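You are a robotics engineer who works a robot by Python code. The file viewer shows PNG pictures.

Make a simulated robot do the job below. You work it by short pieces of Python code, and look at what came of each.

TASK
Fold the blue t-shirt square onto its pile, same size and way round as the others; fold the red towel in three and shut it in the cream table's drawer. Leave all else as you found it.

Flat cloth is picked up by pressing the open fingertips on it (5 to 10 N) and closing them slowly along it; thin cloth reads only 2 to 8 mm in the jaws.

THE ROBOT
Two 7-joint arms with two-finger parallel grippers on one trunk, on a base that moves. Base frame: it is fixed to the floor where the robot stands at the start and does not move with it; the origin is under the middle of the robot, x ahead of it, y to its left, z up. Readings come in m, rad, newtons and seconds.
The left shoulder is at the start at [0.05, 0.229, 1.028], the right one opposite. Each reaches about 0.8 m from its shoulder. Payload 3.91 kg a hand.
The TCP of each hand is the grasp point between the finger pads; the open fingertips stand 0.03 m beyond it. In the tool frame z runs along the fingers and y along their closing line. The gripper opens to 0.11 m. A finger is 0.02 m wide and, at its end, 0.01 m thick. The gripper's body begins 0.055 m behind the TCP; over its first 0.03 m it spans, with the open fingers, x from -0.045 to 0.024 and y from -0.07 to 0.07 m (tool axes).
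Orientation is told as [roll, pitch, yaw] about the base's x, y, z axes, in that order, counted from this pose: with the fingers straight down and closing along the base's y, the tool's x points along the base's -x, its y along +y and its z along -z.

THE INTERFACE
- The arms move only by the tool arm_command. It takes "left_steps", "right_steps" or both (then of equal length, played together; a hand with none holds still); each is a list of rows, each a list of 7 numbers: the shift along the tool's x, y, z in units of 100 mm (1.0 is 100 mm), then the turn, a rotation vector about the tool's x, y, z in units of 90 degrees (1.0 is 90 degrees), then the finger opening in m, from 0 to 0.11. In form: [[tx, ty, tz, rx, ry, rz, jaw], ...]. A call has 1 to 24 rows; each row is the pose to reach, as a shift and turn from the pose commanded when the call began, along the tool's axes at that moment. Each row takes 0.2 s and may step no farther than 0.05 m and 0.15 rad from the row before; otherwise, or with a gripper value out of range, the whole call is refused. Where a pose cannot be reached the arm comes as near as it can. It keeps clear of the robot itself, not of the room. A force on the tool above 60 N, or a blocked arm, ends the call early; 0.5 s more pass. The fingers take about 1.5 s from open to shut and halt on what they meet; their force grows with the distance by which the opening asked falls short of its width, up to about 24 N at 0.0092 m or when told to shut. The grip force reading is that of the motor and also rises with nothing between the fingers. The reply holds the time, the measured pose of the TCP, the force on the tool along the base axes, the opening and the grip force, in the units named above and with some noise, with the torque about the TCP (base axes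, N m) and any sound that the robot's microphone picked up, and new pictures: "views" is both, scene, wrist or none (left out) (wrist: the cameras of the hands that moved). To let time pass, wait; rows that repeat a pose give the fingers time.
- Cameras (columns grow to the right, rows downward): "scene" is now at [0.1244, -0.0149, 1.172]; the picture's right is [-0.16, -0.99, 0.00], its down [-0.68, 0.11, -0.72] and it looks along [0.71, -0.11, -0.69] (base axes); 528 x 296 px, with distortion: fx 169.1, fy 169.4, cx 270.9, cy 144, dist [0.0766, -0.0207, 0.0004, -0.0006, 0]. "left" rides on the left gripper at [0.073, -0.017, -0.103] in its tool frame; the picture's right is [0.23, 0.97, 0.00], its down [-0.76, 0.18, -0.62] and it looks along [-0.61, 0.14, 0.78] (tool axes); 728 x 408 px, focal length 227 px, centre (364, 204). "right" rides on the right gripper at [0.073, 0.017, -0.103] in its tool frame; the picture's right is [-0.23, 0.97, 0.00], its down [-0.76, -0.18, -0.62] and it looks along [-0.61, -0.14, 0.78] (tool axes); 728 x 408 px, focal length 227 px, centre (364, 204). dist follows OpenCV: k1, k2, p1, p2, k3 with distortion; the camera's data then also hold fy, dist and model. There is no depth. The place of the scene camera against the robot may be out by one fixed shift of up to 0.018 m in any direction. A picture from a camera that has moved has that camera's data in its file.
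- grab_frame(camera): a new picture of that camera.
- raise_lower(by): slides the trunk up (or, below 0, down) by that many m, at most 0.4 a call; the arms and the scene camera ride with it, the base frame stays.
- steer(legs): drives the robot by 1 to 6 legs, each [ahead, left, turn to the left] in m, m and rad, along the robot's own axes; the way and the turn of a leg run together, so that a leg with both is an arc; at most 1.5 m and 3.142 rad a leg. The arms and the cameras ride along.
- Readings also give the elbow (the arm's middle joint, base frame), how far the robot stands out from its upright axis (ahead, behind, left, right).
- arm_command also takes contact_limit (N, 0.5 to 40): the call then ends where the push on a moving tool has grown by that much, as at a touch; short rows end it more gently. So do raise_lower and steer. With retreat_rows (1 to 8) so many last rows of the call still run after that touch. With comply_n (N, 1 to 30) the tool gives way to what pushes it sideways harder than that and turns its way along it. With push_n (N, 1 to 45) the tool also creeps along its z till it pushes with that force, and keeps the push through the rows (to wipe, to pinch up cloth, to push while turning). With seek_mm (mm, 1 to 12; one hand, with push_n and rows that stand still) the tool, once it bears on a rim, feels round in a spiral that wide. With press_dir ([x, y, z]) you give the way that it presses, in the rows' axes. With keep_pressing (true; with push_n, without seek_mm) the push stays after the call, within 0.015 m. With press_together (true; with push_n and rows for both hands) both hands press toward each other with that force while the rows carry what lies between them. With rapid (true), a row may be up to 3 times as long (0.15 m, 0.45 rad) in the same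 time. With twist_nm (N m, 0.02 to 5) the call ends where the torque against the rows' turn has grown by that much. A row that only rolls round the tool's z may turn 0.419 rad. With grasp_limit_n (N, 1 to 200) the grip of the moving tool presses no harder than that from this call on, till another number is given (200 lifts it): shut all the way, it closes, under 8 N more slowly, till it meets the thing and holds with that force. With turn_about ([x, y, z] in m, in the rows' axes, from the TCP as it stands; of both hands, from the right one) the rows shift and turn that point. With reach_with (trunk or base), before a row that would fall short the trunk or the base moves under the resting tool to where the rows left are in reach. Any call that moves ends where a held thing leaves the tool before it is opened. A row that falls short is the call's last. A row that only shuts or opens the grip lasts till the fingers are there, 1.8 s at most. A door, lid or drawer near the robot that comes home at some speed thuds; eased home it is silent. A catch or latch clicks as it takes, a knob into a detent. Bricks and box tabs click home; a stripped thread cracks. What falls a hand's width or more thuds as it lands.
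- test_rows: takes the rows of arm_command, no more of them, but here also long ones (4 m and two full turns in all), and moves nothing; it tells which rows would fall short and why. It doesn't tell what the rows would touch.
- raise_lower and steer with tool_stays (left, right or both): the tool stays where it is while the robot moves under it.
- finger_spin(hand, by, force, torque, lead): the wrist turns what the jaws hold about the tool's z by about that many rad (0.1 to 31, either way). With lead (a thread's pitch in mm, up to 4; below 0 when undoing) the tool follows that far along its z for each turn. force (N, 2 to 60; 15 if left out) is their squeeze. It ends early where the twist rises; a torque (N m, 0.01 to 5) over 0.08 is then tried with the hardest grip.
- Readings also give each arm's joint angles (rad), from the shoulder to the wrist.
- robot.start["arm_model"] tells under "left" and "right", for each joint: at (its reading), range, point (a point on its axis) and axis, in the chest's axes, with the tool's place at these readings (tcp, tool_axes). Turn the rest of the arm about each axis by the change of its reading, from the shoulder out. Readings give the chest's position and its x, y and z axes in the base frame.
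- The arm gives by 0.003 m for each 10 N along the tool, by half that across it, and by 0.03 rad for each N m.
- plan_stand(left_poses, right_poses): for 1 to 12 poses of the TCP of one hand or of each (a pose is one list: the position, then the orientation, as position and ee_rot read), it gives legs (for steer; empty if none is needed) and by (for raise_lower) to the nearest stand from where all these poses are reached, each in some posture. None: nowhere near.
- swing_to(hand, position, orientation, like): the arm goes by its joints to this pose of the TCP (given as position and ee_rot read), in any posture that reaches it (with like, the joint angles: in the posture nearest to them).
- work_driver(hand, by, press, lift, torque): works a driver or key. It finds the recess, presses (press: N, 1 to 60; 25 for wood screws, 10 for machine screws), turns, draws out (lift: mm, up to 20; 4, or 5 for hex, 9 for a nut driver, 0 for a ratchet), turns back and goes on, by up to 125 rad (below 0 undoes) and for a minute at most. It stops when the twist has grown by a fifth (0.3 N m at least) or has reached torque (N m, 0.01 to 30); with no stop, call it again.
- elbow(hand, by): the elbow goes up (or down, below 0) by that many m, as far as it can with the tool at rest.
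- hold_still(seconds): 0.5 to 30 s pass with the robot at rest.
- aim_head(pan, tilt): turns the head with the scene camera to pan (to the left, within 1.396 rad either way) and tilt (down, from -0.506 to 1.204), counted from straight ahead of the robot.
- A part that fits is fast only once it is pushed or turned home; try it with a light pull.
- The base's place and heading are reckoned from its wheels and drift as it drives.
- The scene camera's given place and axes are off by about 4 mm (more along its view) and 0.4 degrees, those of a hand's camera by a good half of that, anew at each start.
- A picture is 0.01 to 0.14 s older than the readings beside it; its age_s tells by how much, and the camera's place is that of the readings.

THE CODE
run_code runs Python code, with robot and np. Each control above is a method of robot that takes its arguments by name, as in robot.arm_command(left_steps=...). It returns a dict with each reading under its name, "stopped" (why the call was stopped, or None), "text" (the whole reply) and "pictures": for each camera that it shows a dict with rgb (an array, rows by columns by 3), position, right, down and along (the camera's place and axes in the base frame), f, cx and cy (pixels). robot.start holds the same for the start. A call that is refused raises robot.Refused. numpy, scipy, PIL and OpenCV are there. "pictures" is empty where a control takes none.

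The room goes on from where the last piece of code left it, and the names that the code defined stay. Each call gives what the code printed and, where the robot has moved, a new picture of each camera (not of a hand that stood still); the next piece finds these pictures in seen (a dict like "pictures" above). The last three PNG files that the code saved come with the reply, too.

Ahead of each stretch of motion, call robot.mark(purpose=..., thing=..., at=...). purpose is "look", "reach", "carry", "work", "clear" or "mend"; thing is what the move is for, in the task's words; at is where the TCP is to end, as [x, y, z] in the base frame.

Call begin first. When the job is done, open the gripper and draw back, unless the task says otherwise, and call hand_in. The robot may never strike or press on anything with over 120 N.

Request:
begin()

```text
The code runs in /workdir/runs/start0.
time_s: 0.0
left_position: [0.5388, 0.1927, 0.8722]
left_ee_rot: [0.0, -0.002, -0.003]
left_ft_force: [0.0, 0.0, 0.0]
left_wrist_torque: [0.0, 0.0, 0.0]
left_gripper_width: 0.11
left_grip_force: 0.0
left_joint angles: [1.424, 0.586, -1.23, 1.407, 1.403, -1.803, 0.777]
left_elbow: [0.3171, 0.3849, 0.9961]
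right_position: [0.504, -0.2839, 0.8394]
right_ee_rot: [-0.003, 0.0, -0.009]
right_ft_force: [0.0, 0.0, 0.0]
right_wrist_torque: [0.0, 0.0, 0.0]
right_gripper_width: 0.11
right_grip_force: 0.0
right_joint angles: [1.375, 0.878, -1.29, 1.583, -1.696, 1.705, -2.452]
right_elbow: [0.2599, -0.4549, 0.992]
trunk travel left (down, up): [-0.248, 0.255]
robot x, y, heading: [0.003, 0.0001, 0.0]
stands out: [0.59, 0.3, 0.45, 0.52]
chest position: [0.0001, -0.0, 1.028]
chest axes: [[1.0, 0.0, 0.0], [0.0, 1.0, 0.0], [0.0, 0.0, 1.0]]
head pan, tilt: [-0.157, 0.763]
at 0 s; pictures: scene, right, left
```

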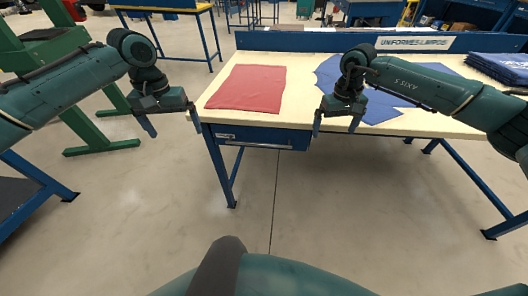

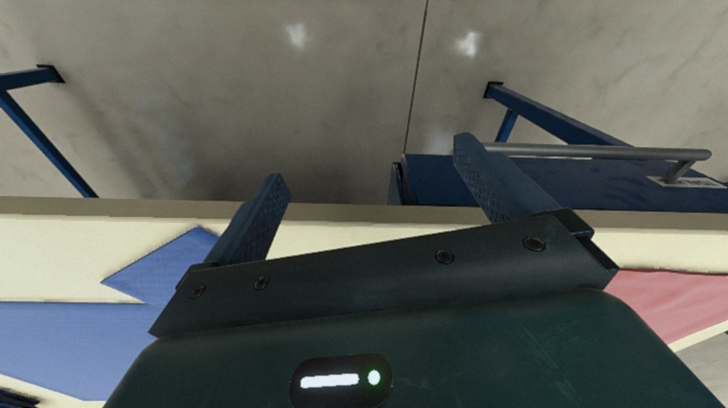

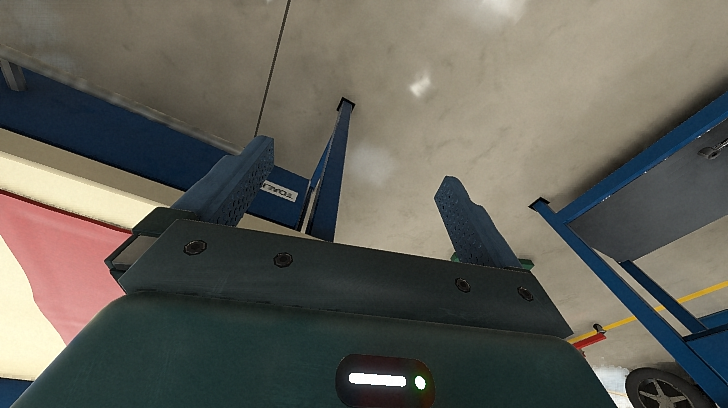

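```python
import cv2, os, json
from PIL import Image
print(os.getcwd())
s=robot.start
print(s.keys())
for k,v in s['pictures'].items():
    print(k,{a:(b if a!='rgb' else b.shape) for a,b in v.items()})
print(s['arm_model'])
im=s['pictures']['scene']['rgb']
Image.fromarray(im).resize((528*3,296*3),Image.LANCZOS).save('s0.png')
```

```text
/workdir/runs/start0
dict_keys(['stopped', 'text', 'time_s', 'left_position', 'left_ee_rot', 'left_ft_force', 'left_wrist_torque', 'left_gripper_width', 'left_grip_force', 'left_joint angles', 'left_elbow', 'right_position', 'right_ee_rot', 'right_ft_force', 'right_wrist_torque', 'right_gripper_width', 'right_grip_force', 'right_joint angles', 'right_elbow', 'trunk travel left (down, up)', 'robot x, y, heading', 'stands out', 'chest position', 'chest axes', 'head pan, tilt', 'pictures', 'arm_model'])
scene {'position': array([ 0.1244, -0.0149,  1.172 ]), 'right': array([-0.1556, -0.9878,  0.    ]), 'down': array([-0.6826,  0.1075, -0.7229]), 'along': array([ 0.7141, -0.1125, -0.691 ]), 'f': 169.1, 'cx': 270.9, 'cy': 144.0, 'fy': 169.4, 'dist': array([ 0.0766, -0.0207,  0.0004, -0.0006,  0.    ]), 'model': 'radial', 'age_s': 0.02, 'rgb': (296, 528, 3)}
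right {'position': array([ 0.4311, -0.2662,  0.9426]), 'right': array([ 0.2346,  0.9721, -0.0034]), 'down': array([ 0.7614, -0.1815,  0.6224]), 'along': array([ 0.6045, -0.1487, -0.7826]), 'f': 226.7, 'cx': 364.0, 'cy': 204.0, 'age_s': 0.023, 'rgb': (408, 728, 3)}
left {'position': array([0.4651, 0.1768, 0.9744]), 'right': array([-2.241e-01,  9.746e-01, -1.000e-04]), 'down': array([0.7622, 0.1753, 0.6231]), 'along': array([ 0.6073,  0.1397, -0.7821]), 'f': 226.7, 'cx': 364.0, 'cy': 204.0, 'age_s': 0.031, 'rgb': (408, 728, 3)}
{'left': {'at': [1.42471, 0.58591, -1.22958, 1.40691, 1.40359, -1.80345, 0.77667], 'range': [[-1.15192, 2.96706], [-0.40143, 2.56563], [-2.56563, 2.56563], [0.03491, 2.51327], [-2.86234, 2.86234], [-2.00713, 2.00713], [-3.00197, 3.00197]], 'point': [[0.05, 0.1646, 0.0], [0.05, 0.229, 0.0], [0.1267, 0.2804, -0.0113], [0.3168, 0.3847, -0.0325], [0.3976, 0.3325, -0.0134], [0.5386, 0.1928, 0.0339], [0.5387, 0.1928, -0.0211]], 'axis': [[0.0, -1.0, 0.0], [0.1456, 0.0, 0.9893], [-0.8244, -0.5529, 0.1213], [0.0459, -0.2788, -0.9592], [-0.6911, 0.6845, -0.232], [-0.7036, -0.7106, -0.0006], [-0.0015, 0.0006, 1.0]], 'slides': [False, False, False, False, False, False, False], 'tcp': [0.5389, 0.1927, -0.1561], 'tool_axes': [[-1.0, 0.0038, -0.0015], [0.0038, 1.0, -0.0006], [0.0015, -0.0006, -1.0]]}, 'right': {'at': [1.37619, 0.8772, -1.28945, 1.58371, -1.69681, 1.70501, -2.45289], 'range': [[-1.15192, 2.96706], [-0.40143, 2.56563], [-2.56563, 2.56563], [0.03491, 2.51327], [-2.86234, 2.86234], [-2.00713, 2.00713], [-3.00197, 3.00197]], 'point': [[0.05, -0.1646, 0.0], [0.05, -0.229, 0.0], [0.1083, -0.3005, -0.0115], [0.26, -0.4551, -0.0357], [0.3467, -0.4104, -0.0256], [0.5038, -0.2831, 0.0011], [0.5038, -0.2833, -0.0539]], 'axis': [[0.0, -1.0, 0.0], [-0.1935, 0.0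, -0.9811], [0.6272, -0.769, -0.1237], [-0.0237, -0.1775, 0.9838], [0.7703, 0.6241, 0.1311], [-0.6292, 0.7772, -0.0027], [-0.0004, -0.0038, -1.0]], 'slides': [False, False, False, False, False, False, False], 'tcp': [0.5038, -0.2838, -0.1889], 'tool_axes': [[-1.0, 0.0081, 0.0003], [0.0081, 1.0, -0.0038], [-0.0004, -0.0038, -1.0]]}}
at 0 s; pictures: s0.png
```

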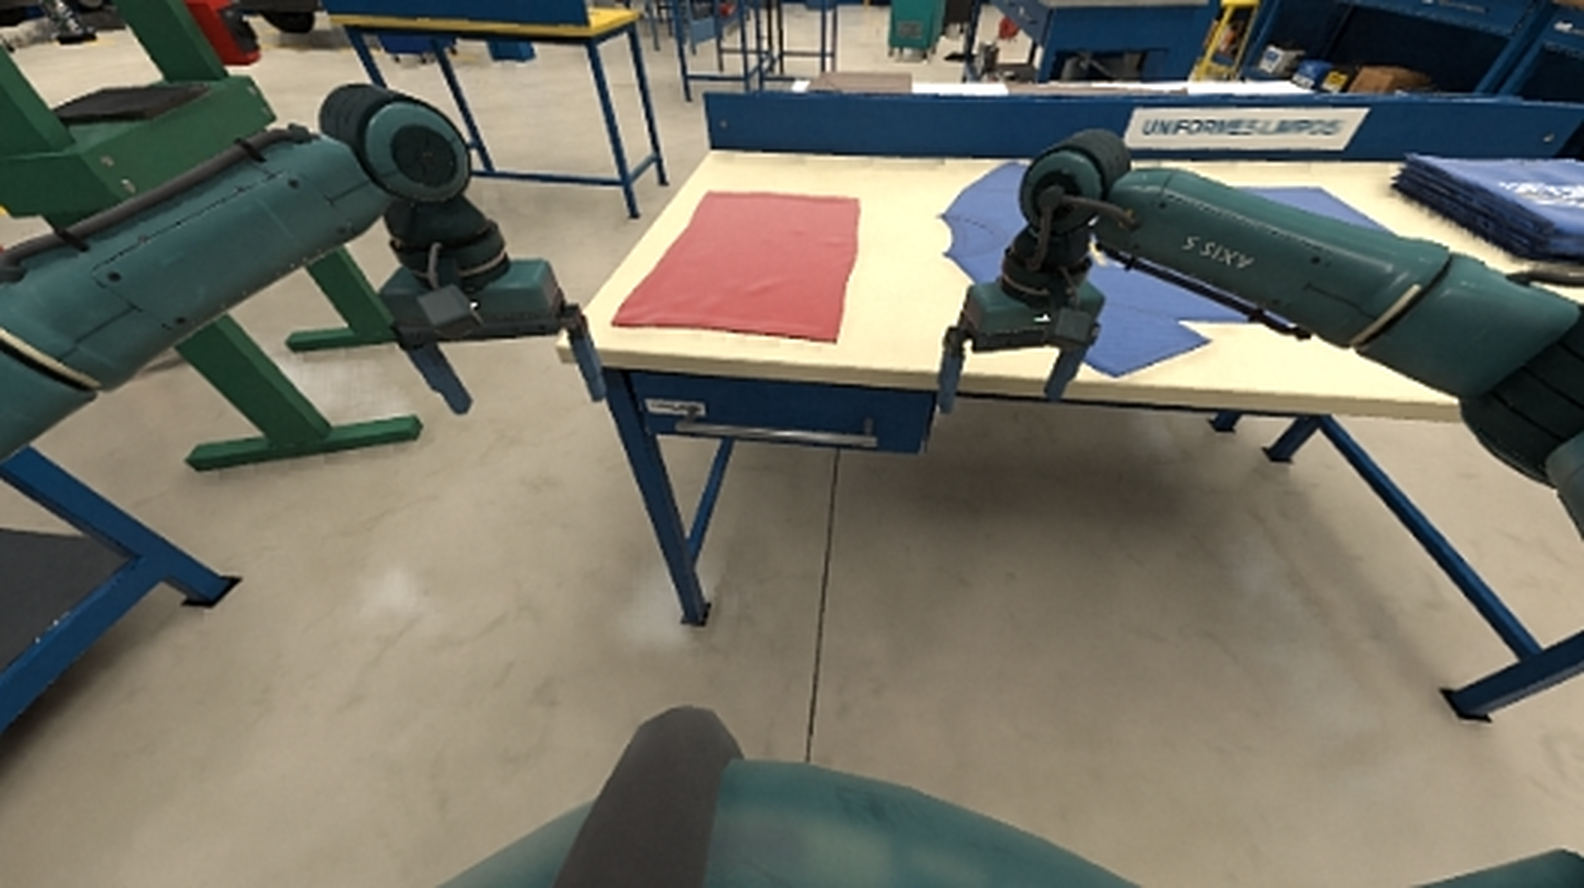

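```python
from scipy.spatial.transform import Rotation as Rot
def Kd(p):
    K=np.array([[p['f'],0,p['cx']],[0,p.get('fy',p['f']),p['cy']],[0,0,1.]])
    d=np.array(p.get('dist',np.zeros(5)),float)
    return K,d
def ray(p,u,v):
    K,d=Kd(p)
    xy=cv2.undistortPointsIter(np.array([[[u,v]]],float),K,d,None,None,(3,100,1e-9))[0,0]
    r=xy[0]*np.array(p['right'])+xy[1]*np.array(p['down'])+np.array(p['along'])
    return np.array(p['position']),r/np.linalg.norm(r)
def onz(p,u,v,z):
    o,r=ray(p,u,v); return o+r*(z-o[2])/r[2]
def onx(p,u,v,x):
    o,r=ray(p,u,v); return o+r*(x-o[0])/r[0]
def proj(p,P):
    P=np.atleast_2d(P).astype(float)-p['position']
    x=P@p['right'];y=P@p['down'];z=P@p['along']
    K,d=Kd(p)
    zz=np.where(z>1e-3,z,np.nan)
    a=x/zz;b=y/zz;r2=a*a+b*b
    r2=np.where(r2>4.2,np.nan,r2) if d.any() else r2
    k=1+d[0]*r2+d[1]*r2*r2+d[4]*r2**3
    a2=a*k+2*d[2]*a*b+d[3]*(r2+2*a*a); b2=b*k+d[2]*(r2+2*b*b)+2*d[3]*a*b
    return np.stack([K[0,0]*a2+K[0,2],K[1,1]*b2+K[1,2]],-1)
def tri(*obs):
    A=np.zeros((3,3));b=np.zeros(3);rs=[]
    for p,u,v in obs:
        o,r=ray(p,u,v);M=np.eye(3)-np.outer(r,r);A+=M;b+=M@o;rs.append((o,M))
    P=np.linalg.solve(A,b)
    return P,[round(float(np.linalg.norm(M@(P-o))),4) for o,M in rs]
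def ortho(p,z,x0,x1,y0,y1,res=0.001,grid=0.05,name=None):
    # top view: up = +x, left = +y
    xs=np.arange(x1,x0,-res);ys=np.arange(y1,y0,-res)
    X,Y=np.meshgrid(xs,ys,indexing='ij')
    uv=proj(p,np.stack([X.ravel(),Y.ravel(),np.full(X.size,z)],-1))
    uv=np.nan_to_num(uv,nan=-10).astype(np.float32)
    out=cv2.remap(np.ascontiguousarray(p['rgb']),uv[:,0].reshape(X.shape),uv[:,1].reshape(X.shape),cv2.INTER_CUBIC)
    if grid:
        ov=out.copy()
        for gx in np.arange(np.ceil(x0/grid)*grid,x1,grid):
            r=int(round((x1-gx)/res));cv2.line(ov,(0,r),(out.shape[1],r),(0,255,0),1)
        for gy in np.arange(np.ceil(y0/grid)*grid,y1,grid):
            c=int(round((y1-gy)/res));cv2.line(ov,(c,0),(c,out.shape[0]),(0,255,0),1)
        out=cv2.addWeighted(out,0.75,ov,0.25,0)
        for gx in np.arange(np.ceil(x0/grid)*grid,x1,grid):
            r=int(round((x1-gx)/res));cv2.putText(out,'%.2f'%gx,(2,r-2),0,0.4,(255,0,255),1)
        for gy in np.arange(np.ceil(y0/grid)*grid,y1,grid):
            c=int(round((y1-gy)/res));cv2.putText(out,'%.2f'%gy,(c+2,12),0,0.35,(255,0,255),1)
    if name: Image.fromarray(out).save(name)
    return out
def crop(p,u0,v0,u1,v1,s,name,ticks=10):
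    im=p['rgb'] if isinstance(p,dict) else p
    o=cv2.resize(np.ascontiguousarray(im[v0:v1,u0:u1]),None,fx=s,fy=s,interpolation=cv2.INTER_CUBIC)
    if ticks:
        for u in range((u0//ticks+1)*ticks,u1,ticks):
            c=int((u-u0+.5)*s);cv2.line(o,(c,0),(c,6),(255,0,255),1);cv2.putText(o,str(u),(c-10,16),0,0.35,(255,0,255),1)
        for v in range((v0//ticks+1)*ticks,v1,ticks):
            c=int((v-v0+.5)*s);cv2.line(o,(0,c),(6,c),(255,0,255),1);cv2.putText(o,str(v),(8,c+4),0,0.35,(255,0,255),1)
    Image.fromarray(o).save(name);return o
def avg(cam,n=5):
    ps=[robot.grab_frame(camera=cam)['pictures'][cam] for i in range(n)]
    p=dict(ps[-1]);p['rgb']=np.mean([q['rgb'].astype(float) for q in ps],0).round().astype(np.uint8);return p
S0=avg('scene');R0=avg('right',3);L0=avg('left',3)
crop(S0,180,40,440,170,6,'a.png')
crop(R0,0,100,728,408,2,'b.png',20)
crop(L0,0,0,400,408,3,'c.png',20)
```

```text
at 0 s; pictures: a.png, b.png, c.png
```

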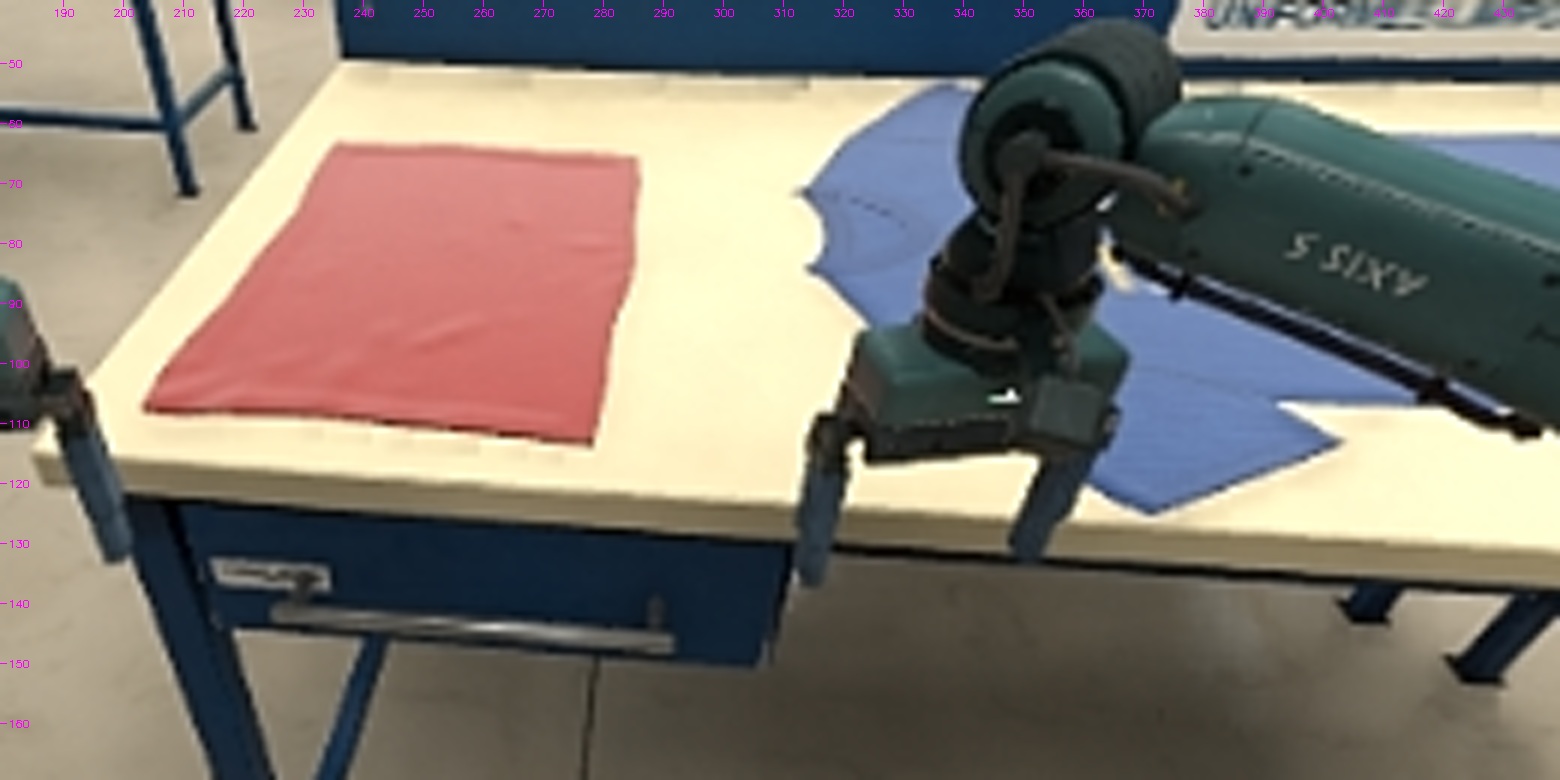

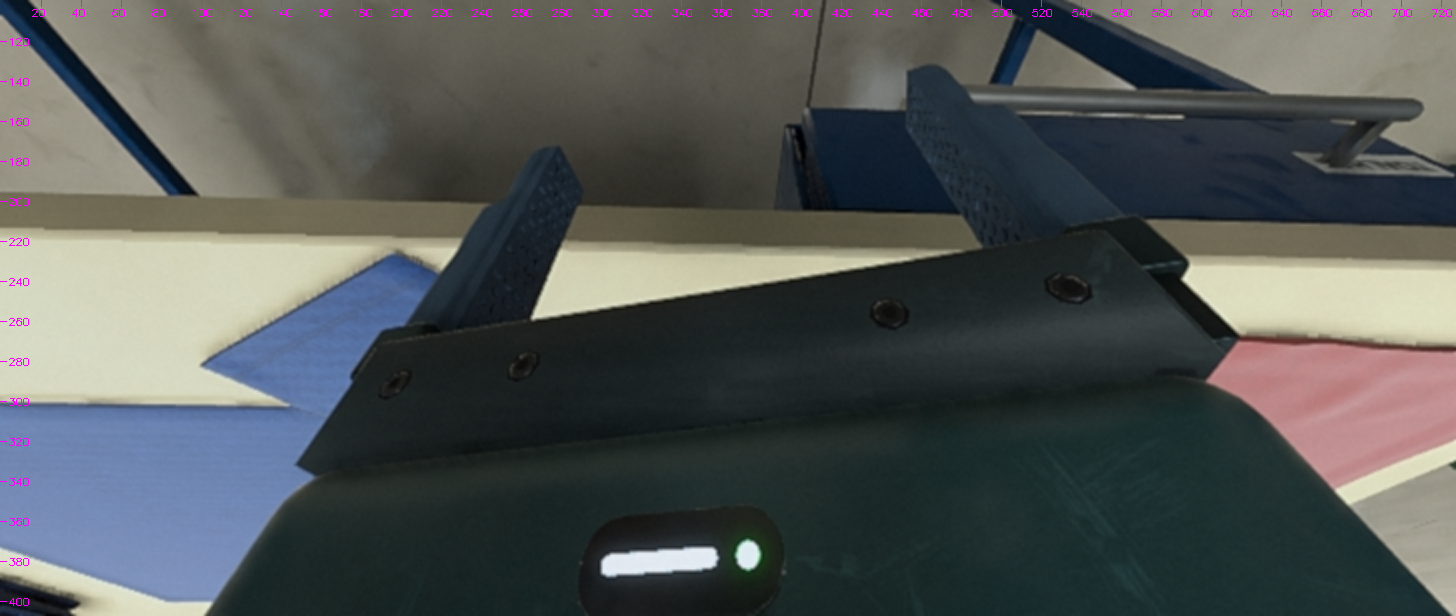

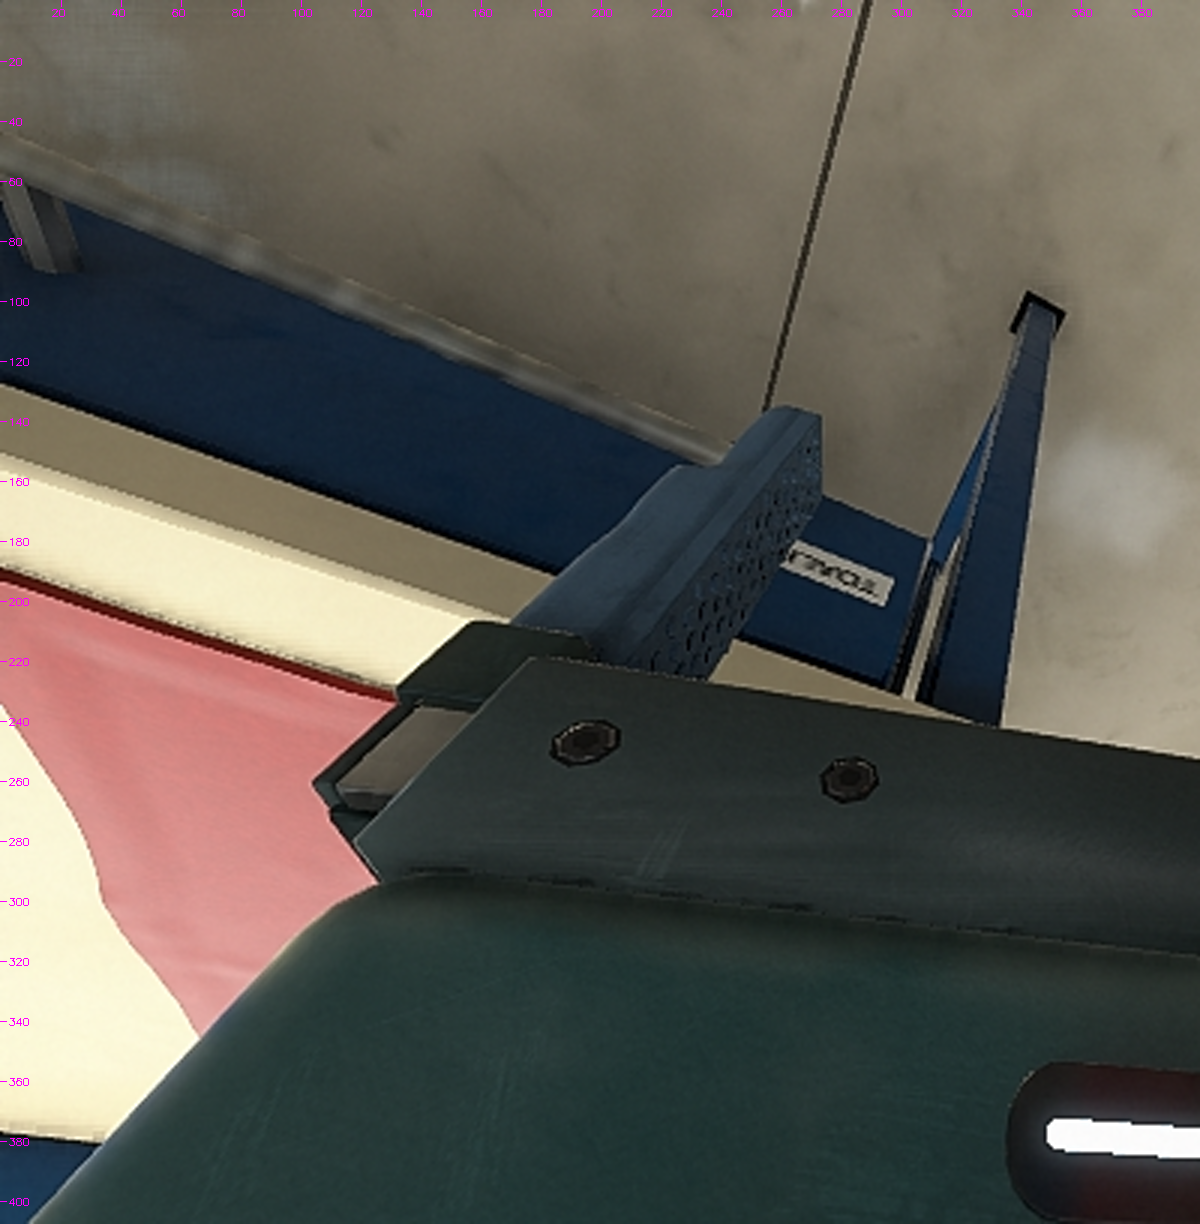

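```python
print(tri((S0,371.3,124.7),(R0,196,225.5)))
print(tri((S0,403,112.5),(R0,100,281.5)))
print(tri((S0,392,106),(R0,144,302)))
print('handle L',tri((S0,224.5,141),(R0,710,153)))
print('post R',tri((S0,288.3,139.5),(L0,18,87)))
print('label',tri((S0,214.3,132.5),(L0,294,201)))
print('foot',tri((S0,232,206),(R0,492,90),(L0,345,103)), tri((R0,492,90),(L0,345,103)))
print('drawer bot right',tri((S0,305.5,150.3),(R0,402,153.5)))
```

```text
(array([ 0.50139462, -0.39038705,  0.8425206 ]), [0.0007, 0.0007])
(array([ 0.55338306, -0.53932055,  0.83166977]), [0.0045, 0.0045])
(array([ 0.59099931, -0.52585622,  0.83443815]), [0.006, 0.006])
handle L (array([0.63902731, 0.08879956, 0.70894735]), [0.0067, 0.0067])
post R (array([ 0.59638251, -0.15708286,  0.72304405]), [0.0049, 0.0049])
label (array([0.66714386, 0.12615696, 0.73902581]), [0.0031, 0.0031])
foot (array([0.73341732, 0.16051781, 0.0056006 ]), [0.0105, 0.0066, 0.0065]) (array([ 0.73319369,  0.15787443, -0.00453177]), [0.0033, 0.0033])
drawer bot right (array([ 0.58910367, -0.24311818,  0.65285537]), [0.0098, 0.0098])
at 0 s; pictures: none, as the robot has not moved
```

```python
for z in (0.80,0.83):
    print(z,[onz(S0,u,v,z).round(3) for u,v in [(185,114.5),(300,123),(439,130.5),(236,49.5),(330,52)]])
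    print('  R',[onz(R0,u,v,z).round(3) for u,v in [(0,213),(280,221),(728,229)]])
    print('  L',[onz(L0,u,v,z).round(3) for u,v in [(0,150),(170,207)]])
ortho(S0,0.825,0.2,1.4,-1.6,0.4,res=0.00125,grid=0.1,name='a.png');
```

```text
0.8 [array([0.72 , 0.222, 0.8  ]), array([ 0.602, -0.197,  0.8  ]), array([ 0.486, -0.632,  0.8  ]), array([1.525, 0.02 , 0.8  ]), array([ 1.358, -0.625,  0.8  ])]
  R [array([ 0.48 , -0.592,  0.8  ]), array([ 0.543, -0.368,  0.8  ]), array([0.642, 0.01 , 0.8  ])]
  L [array([ 0.612, -0.098,  0.8  ]), array([0.647, 0.021, 0.8  ])]
0.83 [array([0.672, 0.203, 0.83 ]), array([ 0.563, -0.183,  0.83 ]), array([ 0.457, -0.583,  0.83 ]), array([1.412, 0.017, 0.83 ]), array([ 1.258, -0.576,  0.83 ])]
  R [array([ 0.47 , -0.523,  0.83 ]), array([ 0.519, -0.346,  0.83 ]), array([ 0.598, -0.048,  0.83 ])]
  L [array([ 0.587, -0.051,  0.83 ]), array([0.616, 0.048, 0.83 ])]
at 0 s; pictures: a.png
```

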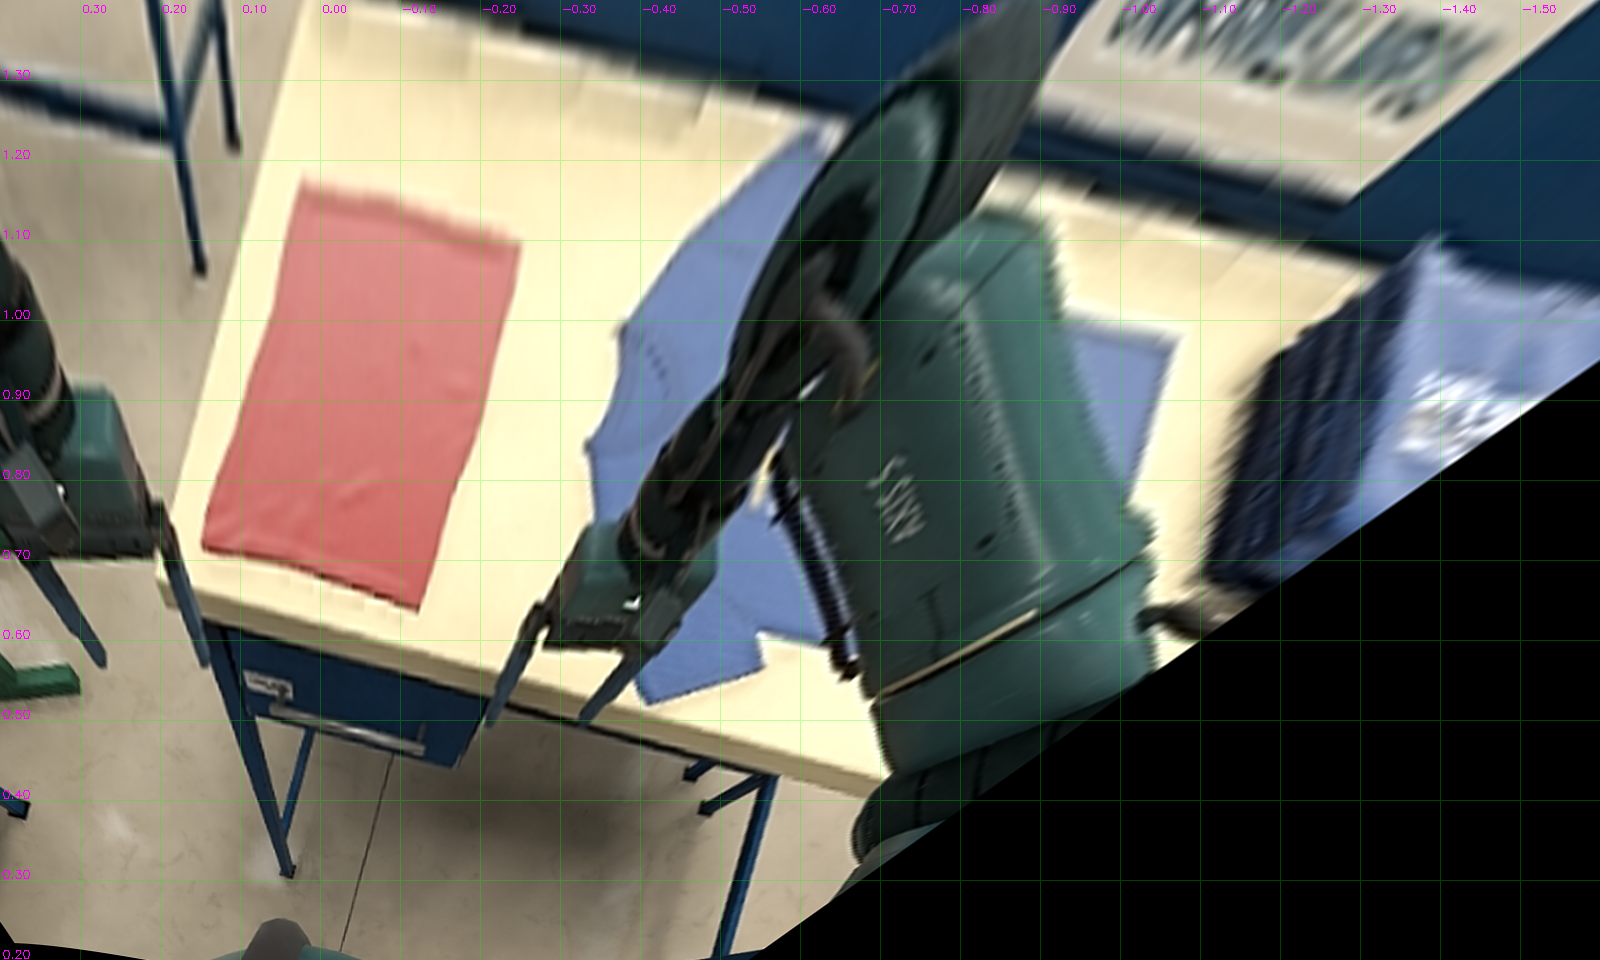

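```python
robot.mark(purpose="look",thing="blue t-shirt and its pile",at=[0.504,-0.284,1.08])
r=robot.raise_lower(by=0.24)
print(r['text'])
r=robot.aim_head(pan=-0.75,tilt=0.70)
print(r['text'])
S1=avg('scene');R1=avg('right',3);L1=avg('left',3)
crop(S1,0,0,528,296,3,'a.png',20)
ortho(S1,0.825,0.1,1.4,-1.7,0.3,res=0.00125,grid=0.1,name='b.png');
```

```text
time_s: 3.8
left_position: [0.539, 0.1927, 1.1108]
left_ee_rot: [0.0, -0.002, -0.003]
left_ft_force: [0.0, 0.0, 0.3]
left_wrist_torque: [0.01, -0.01, -0.01]
left_gripper_width: 0.11
left_grip_force: 0.0
left_joint angles: [1.424, 0.586, -1.232, 1.407, 1.403, -1.801, 0.777]
left_elbow: [0.317, 0.3849, 1.235]
right_position: [0.5039, -0.284, 1.0782]
right_ee_rot: [-0.003, 0.0, -0.009]
right_ft_force: [0.4, 0.3, -0.2]
right_wrist_torque: [-0.05, 0.06, 0.0]
right_gripper_width: 0.11
right_grip_force: 0.1
right_joint angles: [1.374, 0.876, -1.288, 1.583, -1.698, 1.705, -2.454]
right_elbow: [0.2597, -0.4551, 1.2321]
trunk travel left (down, up): [-0.488, 0.015]
robot x, y, heading: [0.003, 0.0001, 0.0]
stands out: [0.59, 0.3, 0.45, 0.52]
chest position: [0.0003, 0.0002, 1.2681]
chest axes: [[1.0, 0.0, -0.0002], [0.0, 1.0, 0.0], [0.0002, 0.0, 1.0]]
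head pan, tilt: [-0.157, 0.763]
time_s: 5.2
left_position: [0.5389, 0.1926, 1.1121]
left_ee_rot: [0.0, -0.002, -0.003]
left_ft_force: [-0.1, -0.1, -0.1]
left_wrist_torque: [0.03, -0.03, 0.0]
left_gripper_width: 0.11
left_grip_force: 0.0
left_joint angles: [1.426, 0.586, -1.23, 1.407, 1.405, -1.803, 0.777]
left_elbow: [0.3171, 0.385, 1.2361]
right_position: [0.5039, -0.284, 1.0791]
right_ee_rot: [-0.003, 0.0, -0.009]
right_ft_force: [0.0, 0.0, -0.2]
right_wrist_torque: [-0.01, 0.01, 0.01]
right_gripper_width: 0.11
right_grip_force: 0.0
right_joint angles: [1.375, 0.876, -1.288, 1.583, -1.698, 1.705, -2.452]
right_elbow: [0.2597, -0.4551, 1.2321]
trunk travel left (down, up): [-0.488, 0.015]
robot x, y, heading: [0.003, 0.0001, 0.0]
stands out: [0.59, 0.3, 0.45, 0.52]
chest position: [0.0001, 0.0002, 1.2682]
chest axes: [[1.0, 0.0, 0.0], [0.0, 1.0, 0.0], [0.0, 0.0, 1.0]]
head pan, tilt: [-0.75, 0.7]
at 5 s; pictures: scene, right, left, a.png, b.png
```

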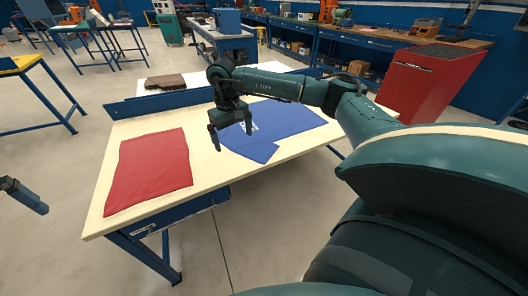

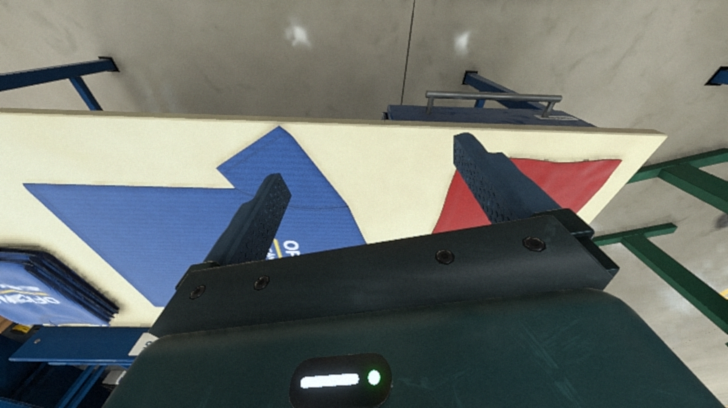

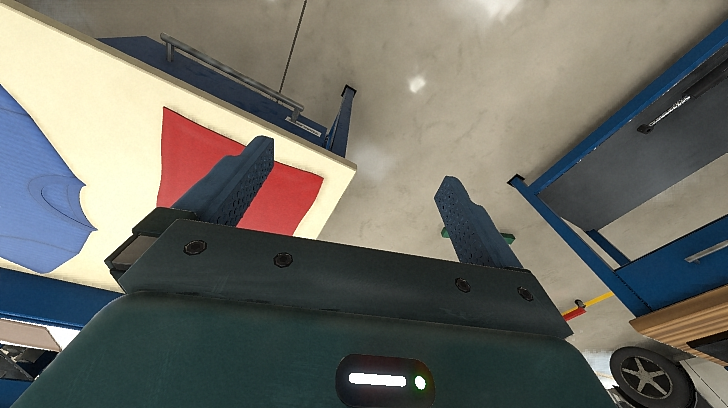

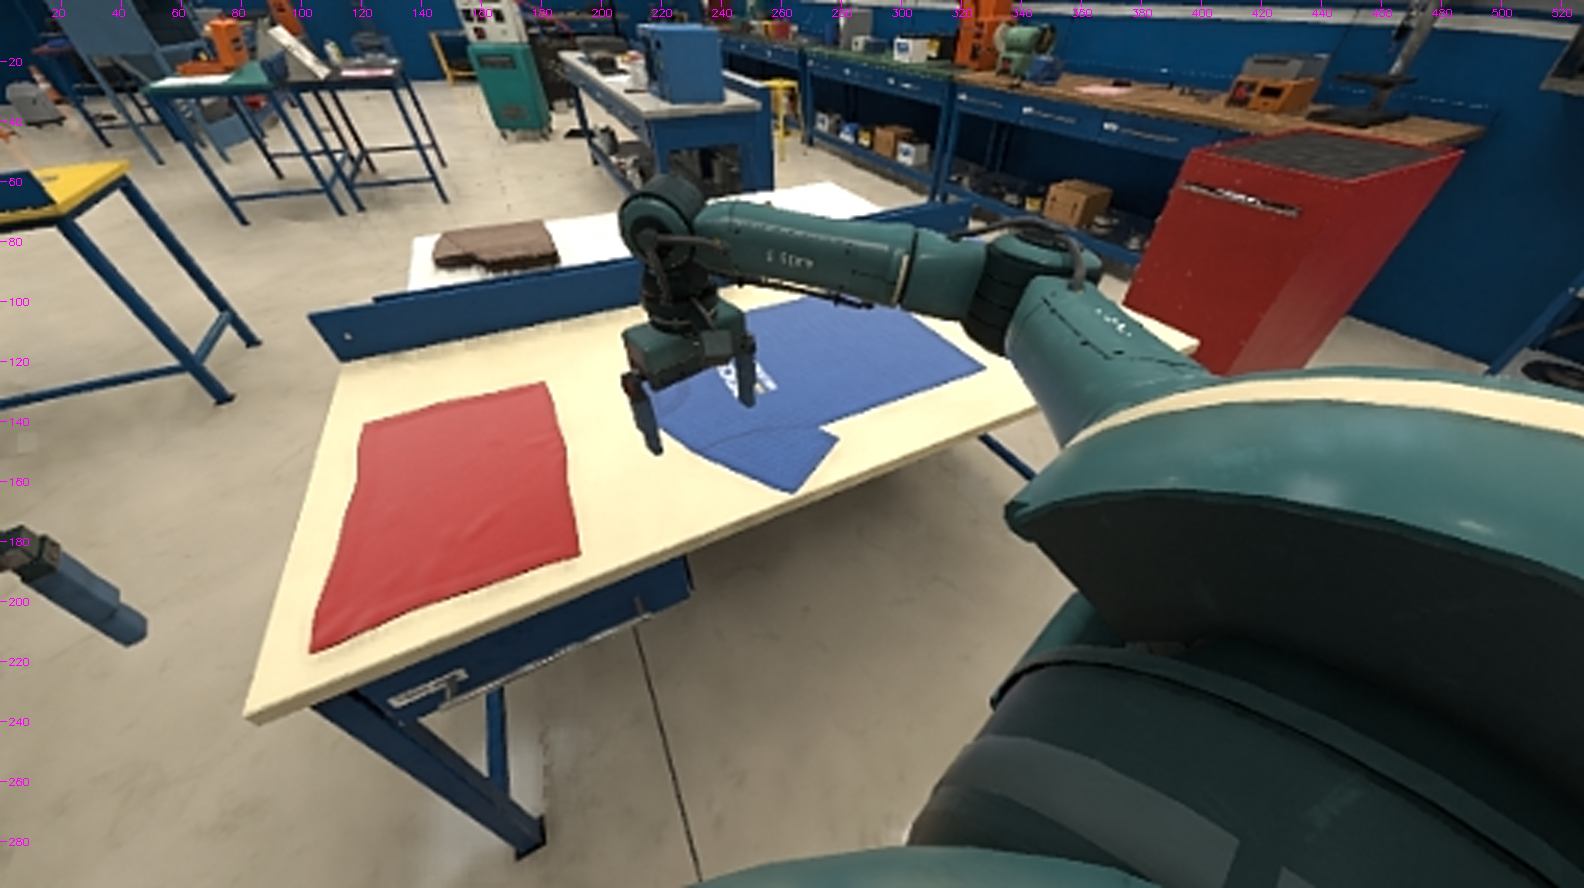

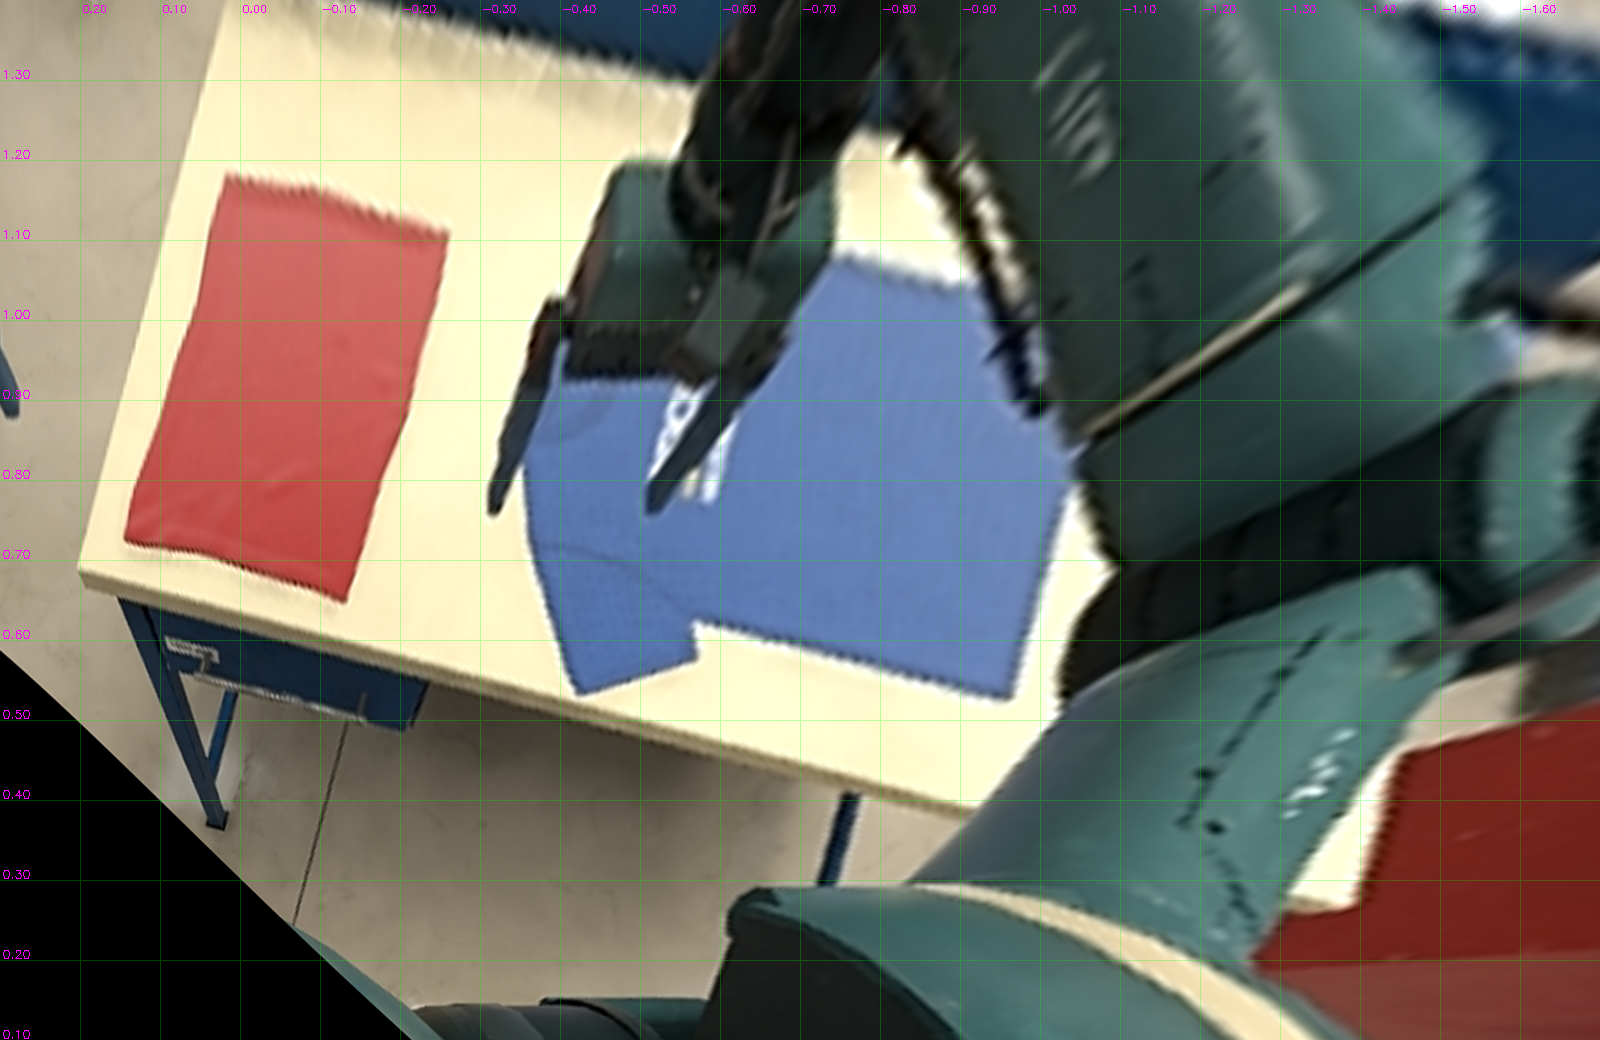

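```python
crop(R1,0,90,400,380,4,'a.png',20)
crop(L1,0,0,400,320,4,'b.png',20)
crop(S0,440,40,528,110,12,'c.png',10)
```

```text
at 5 s; pictures: a.png, b.png, c.png
```

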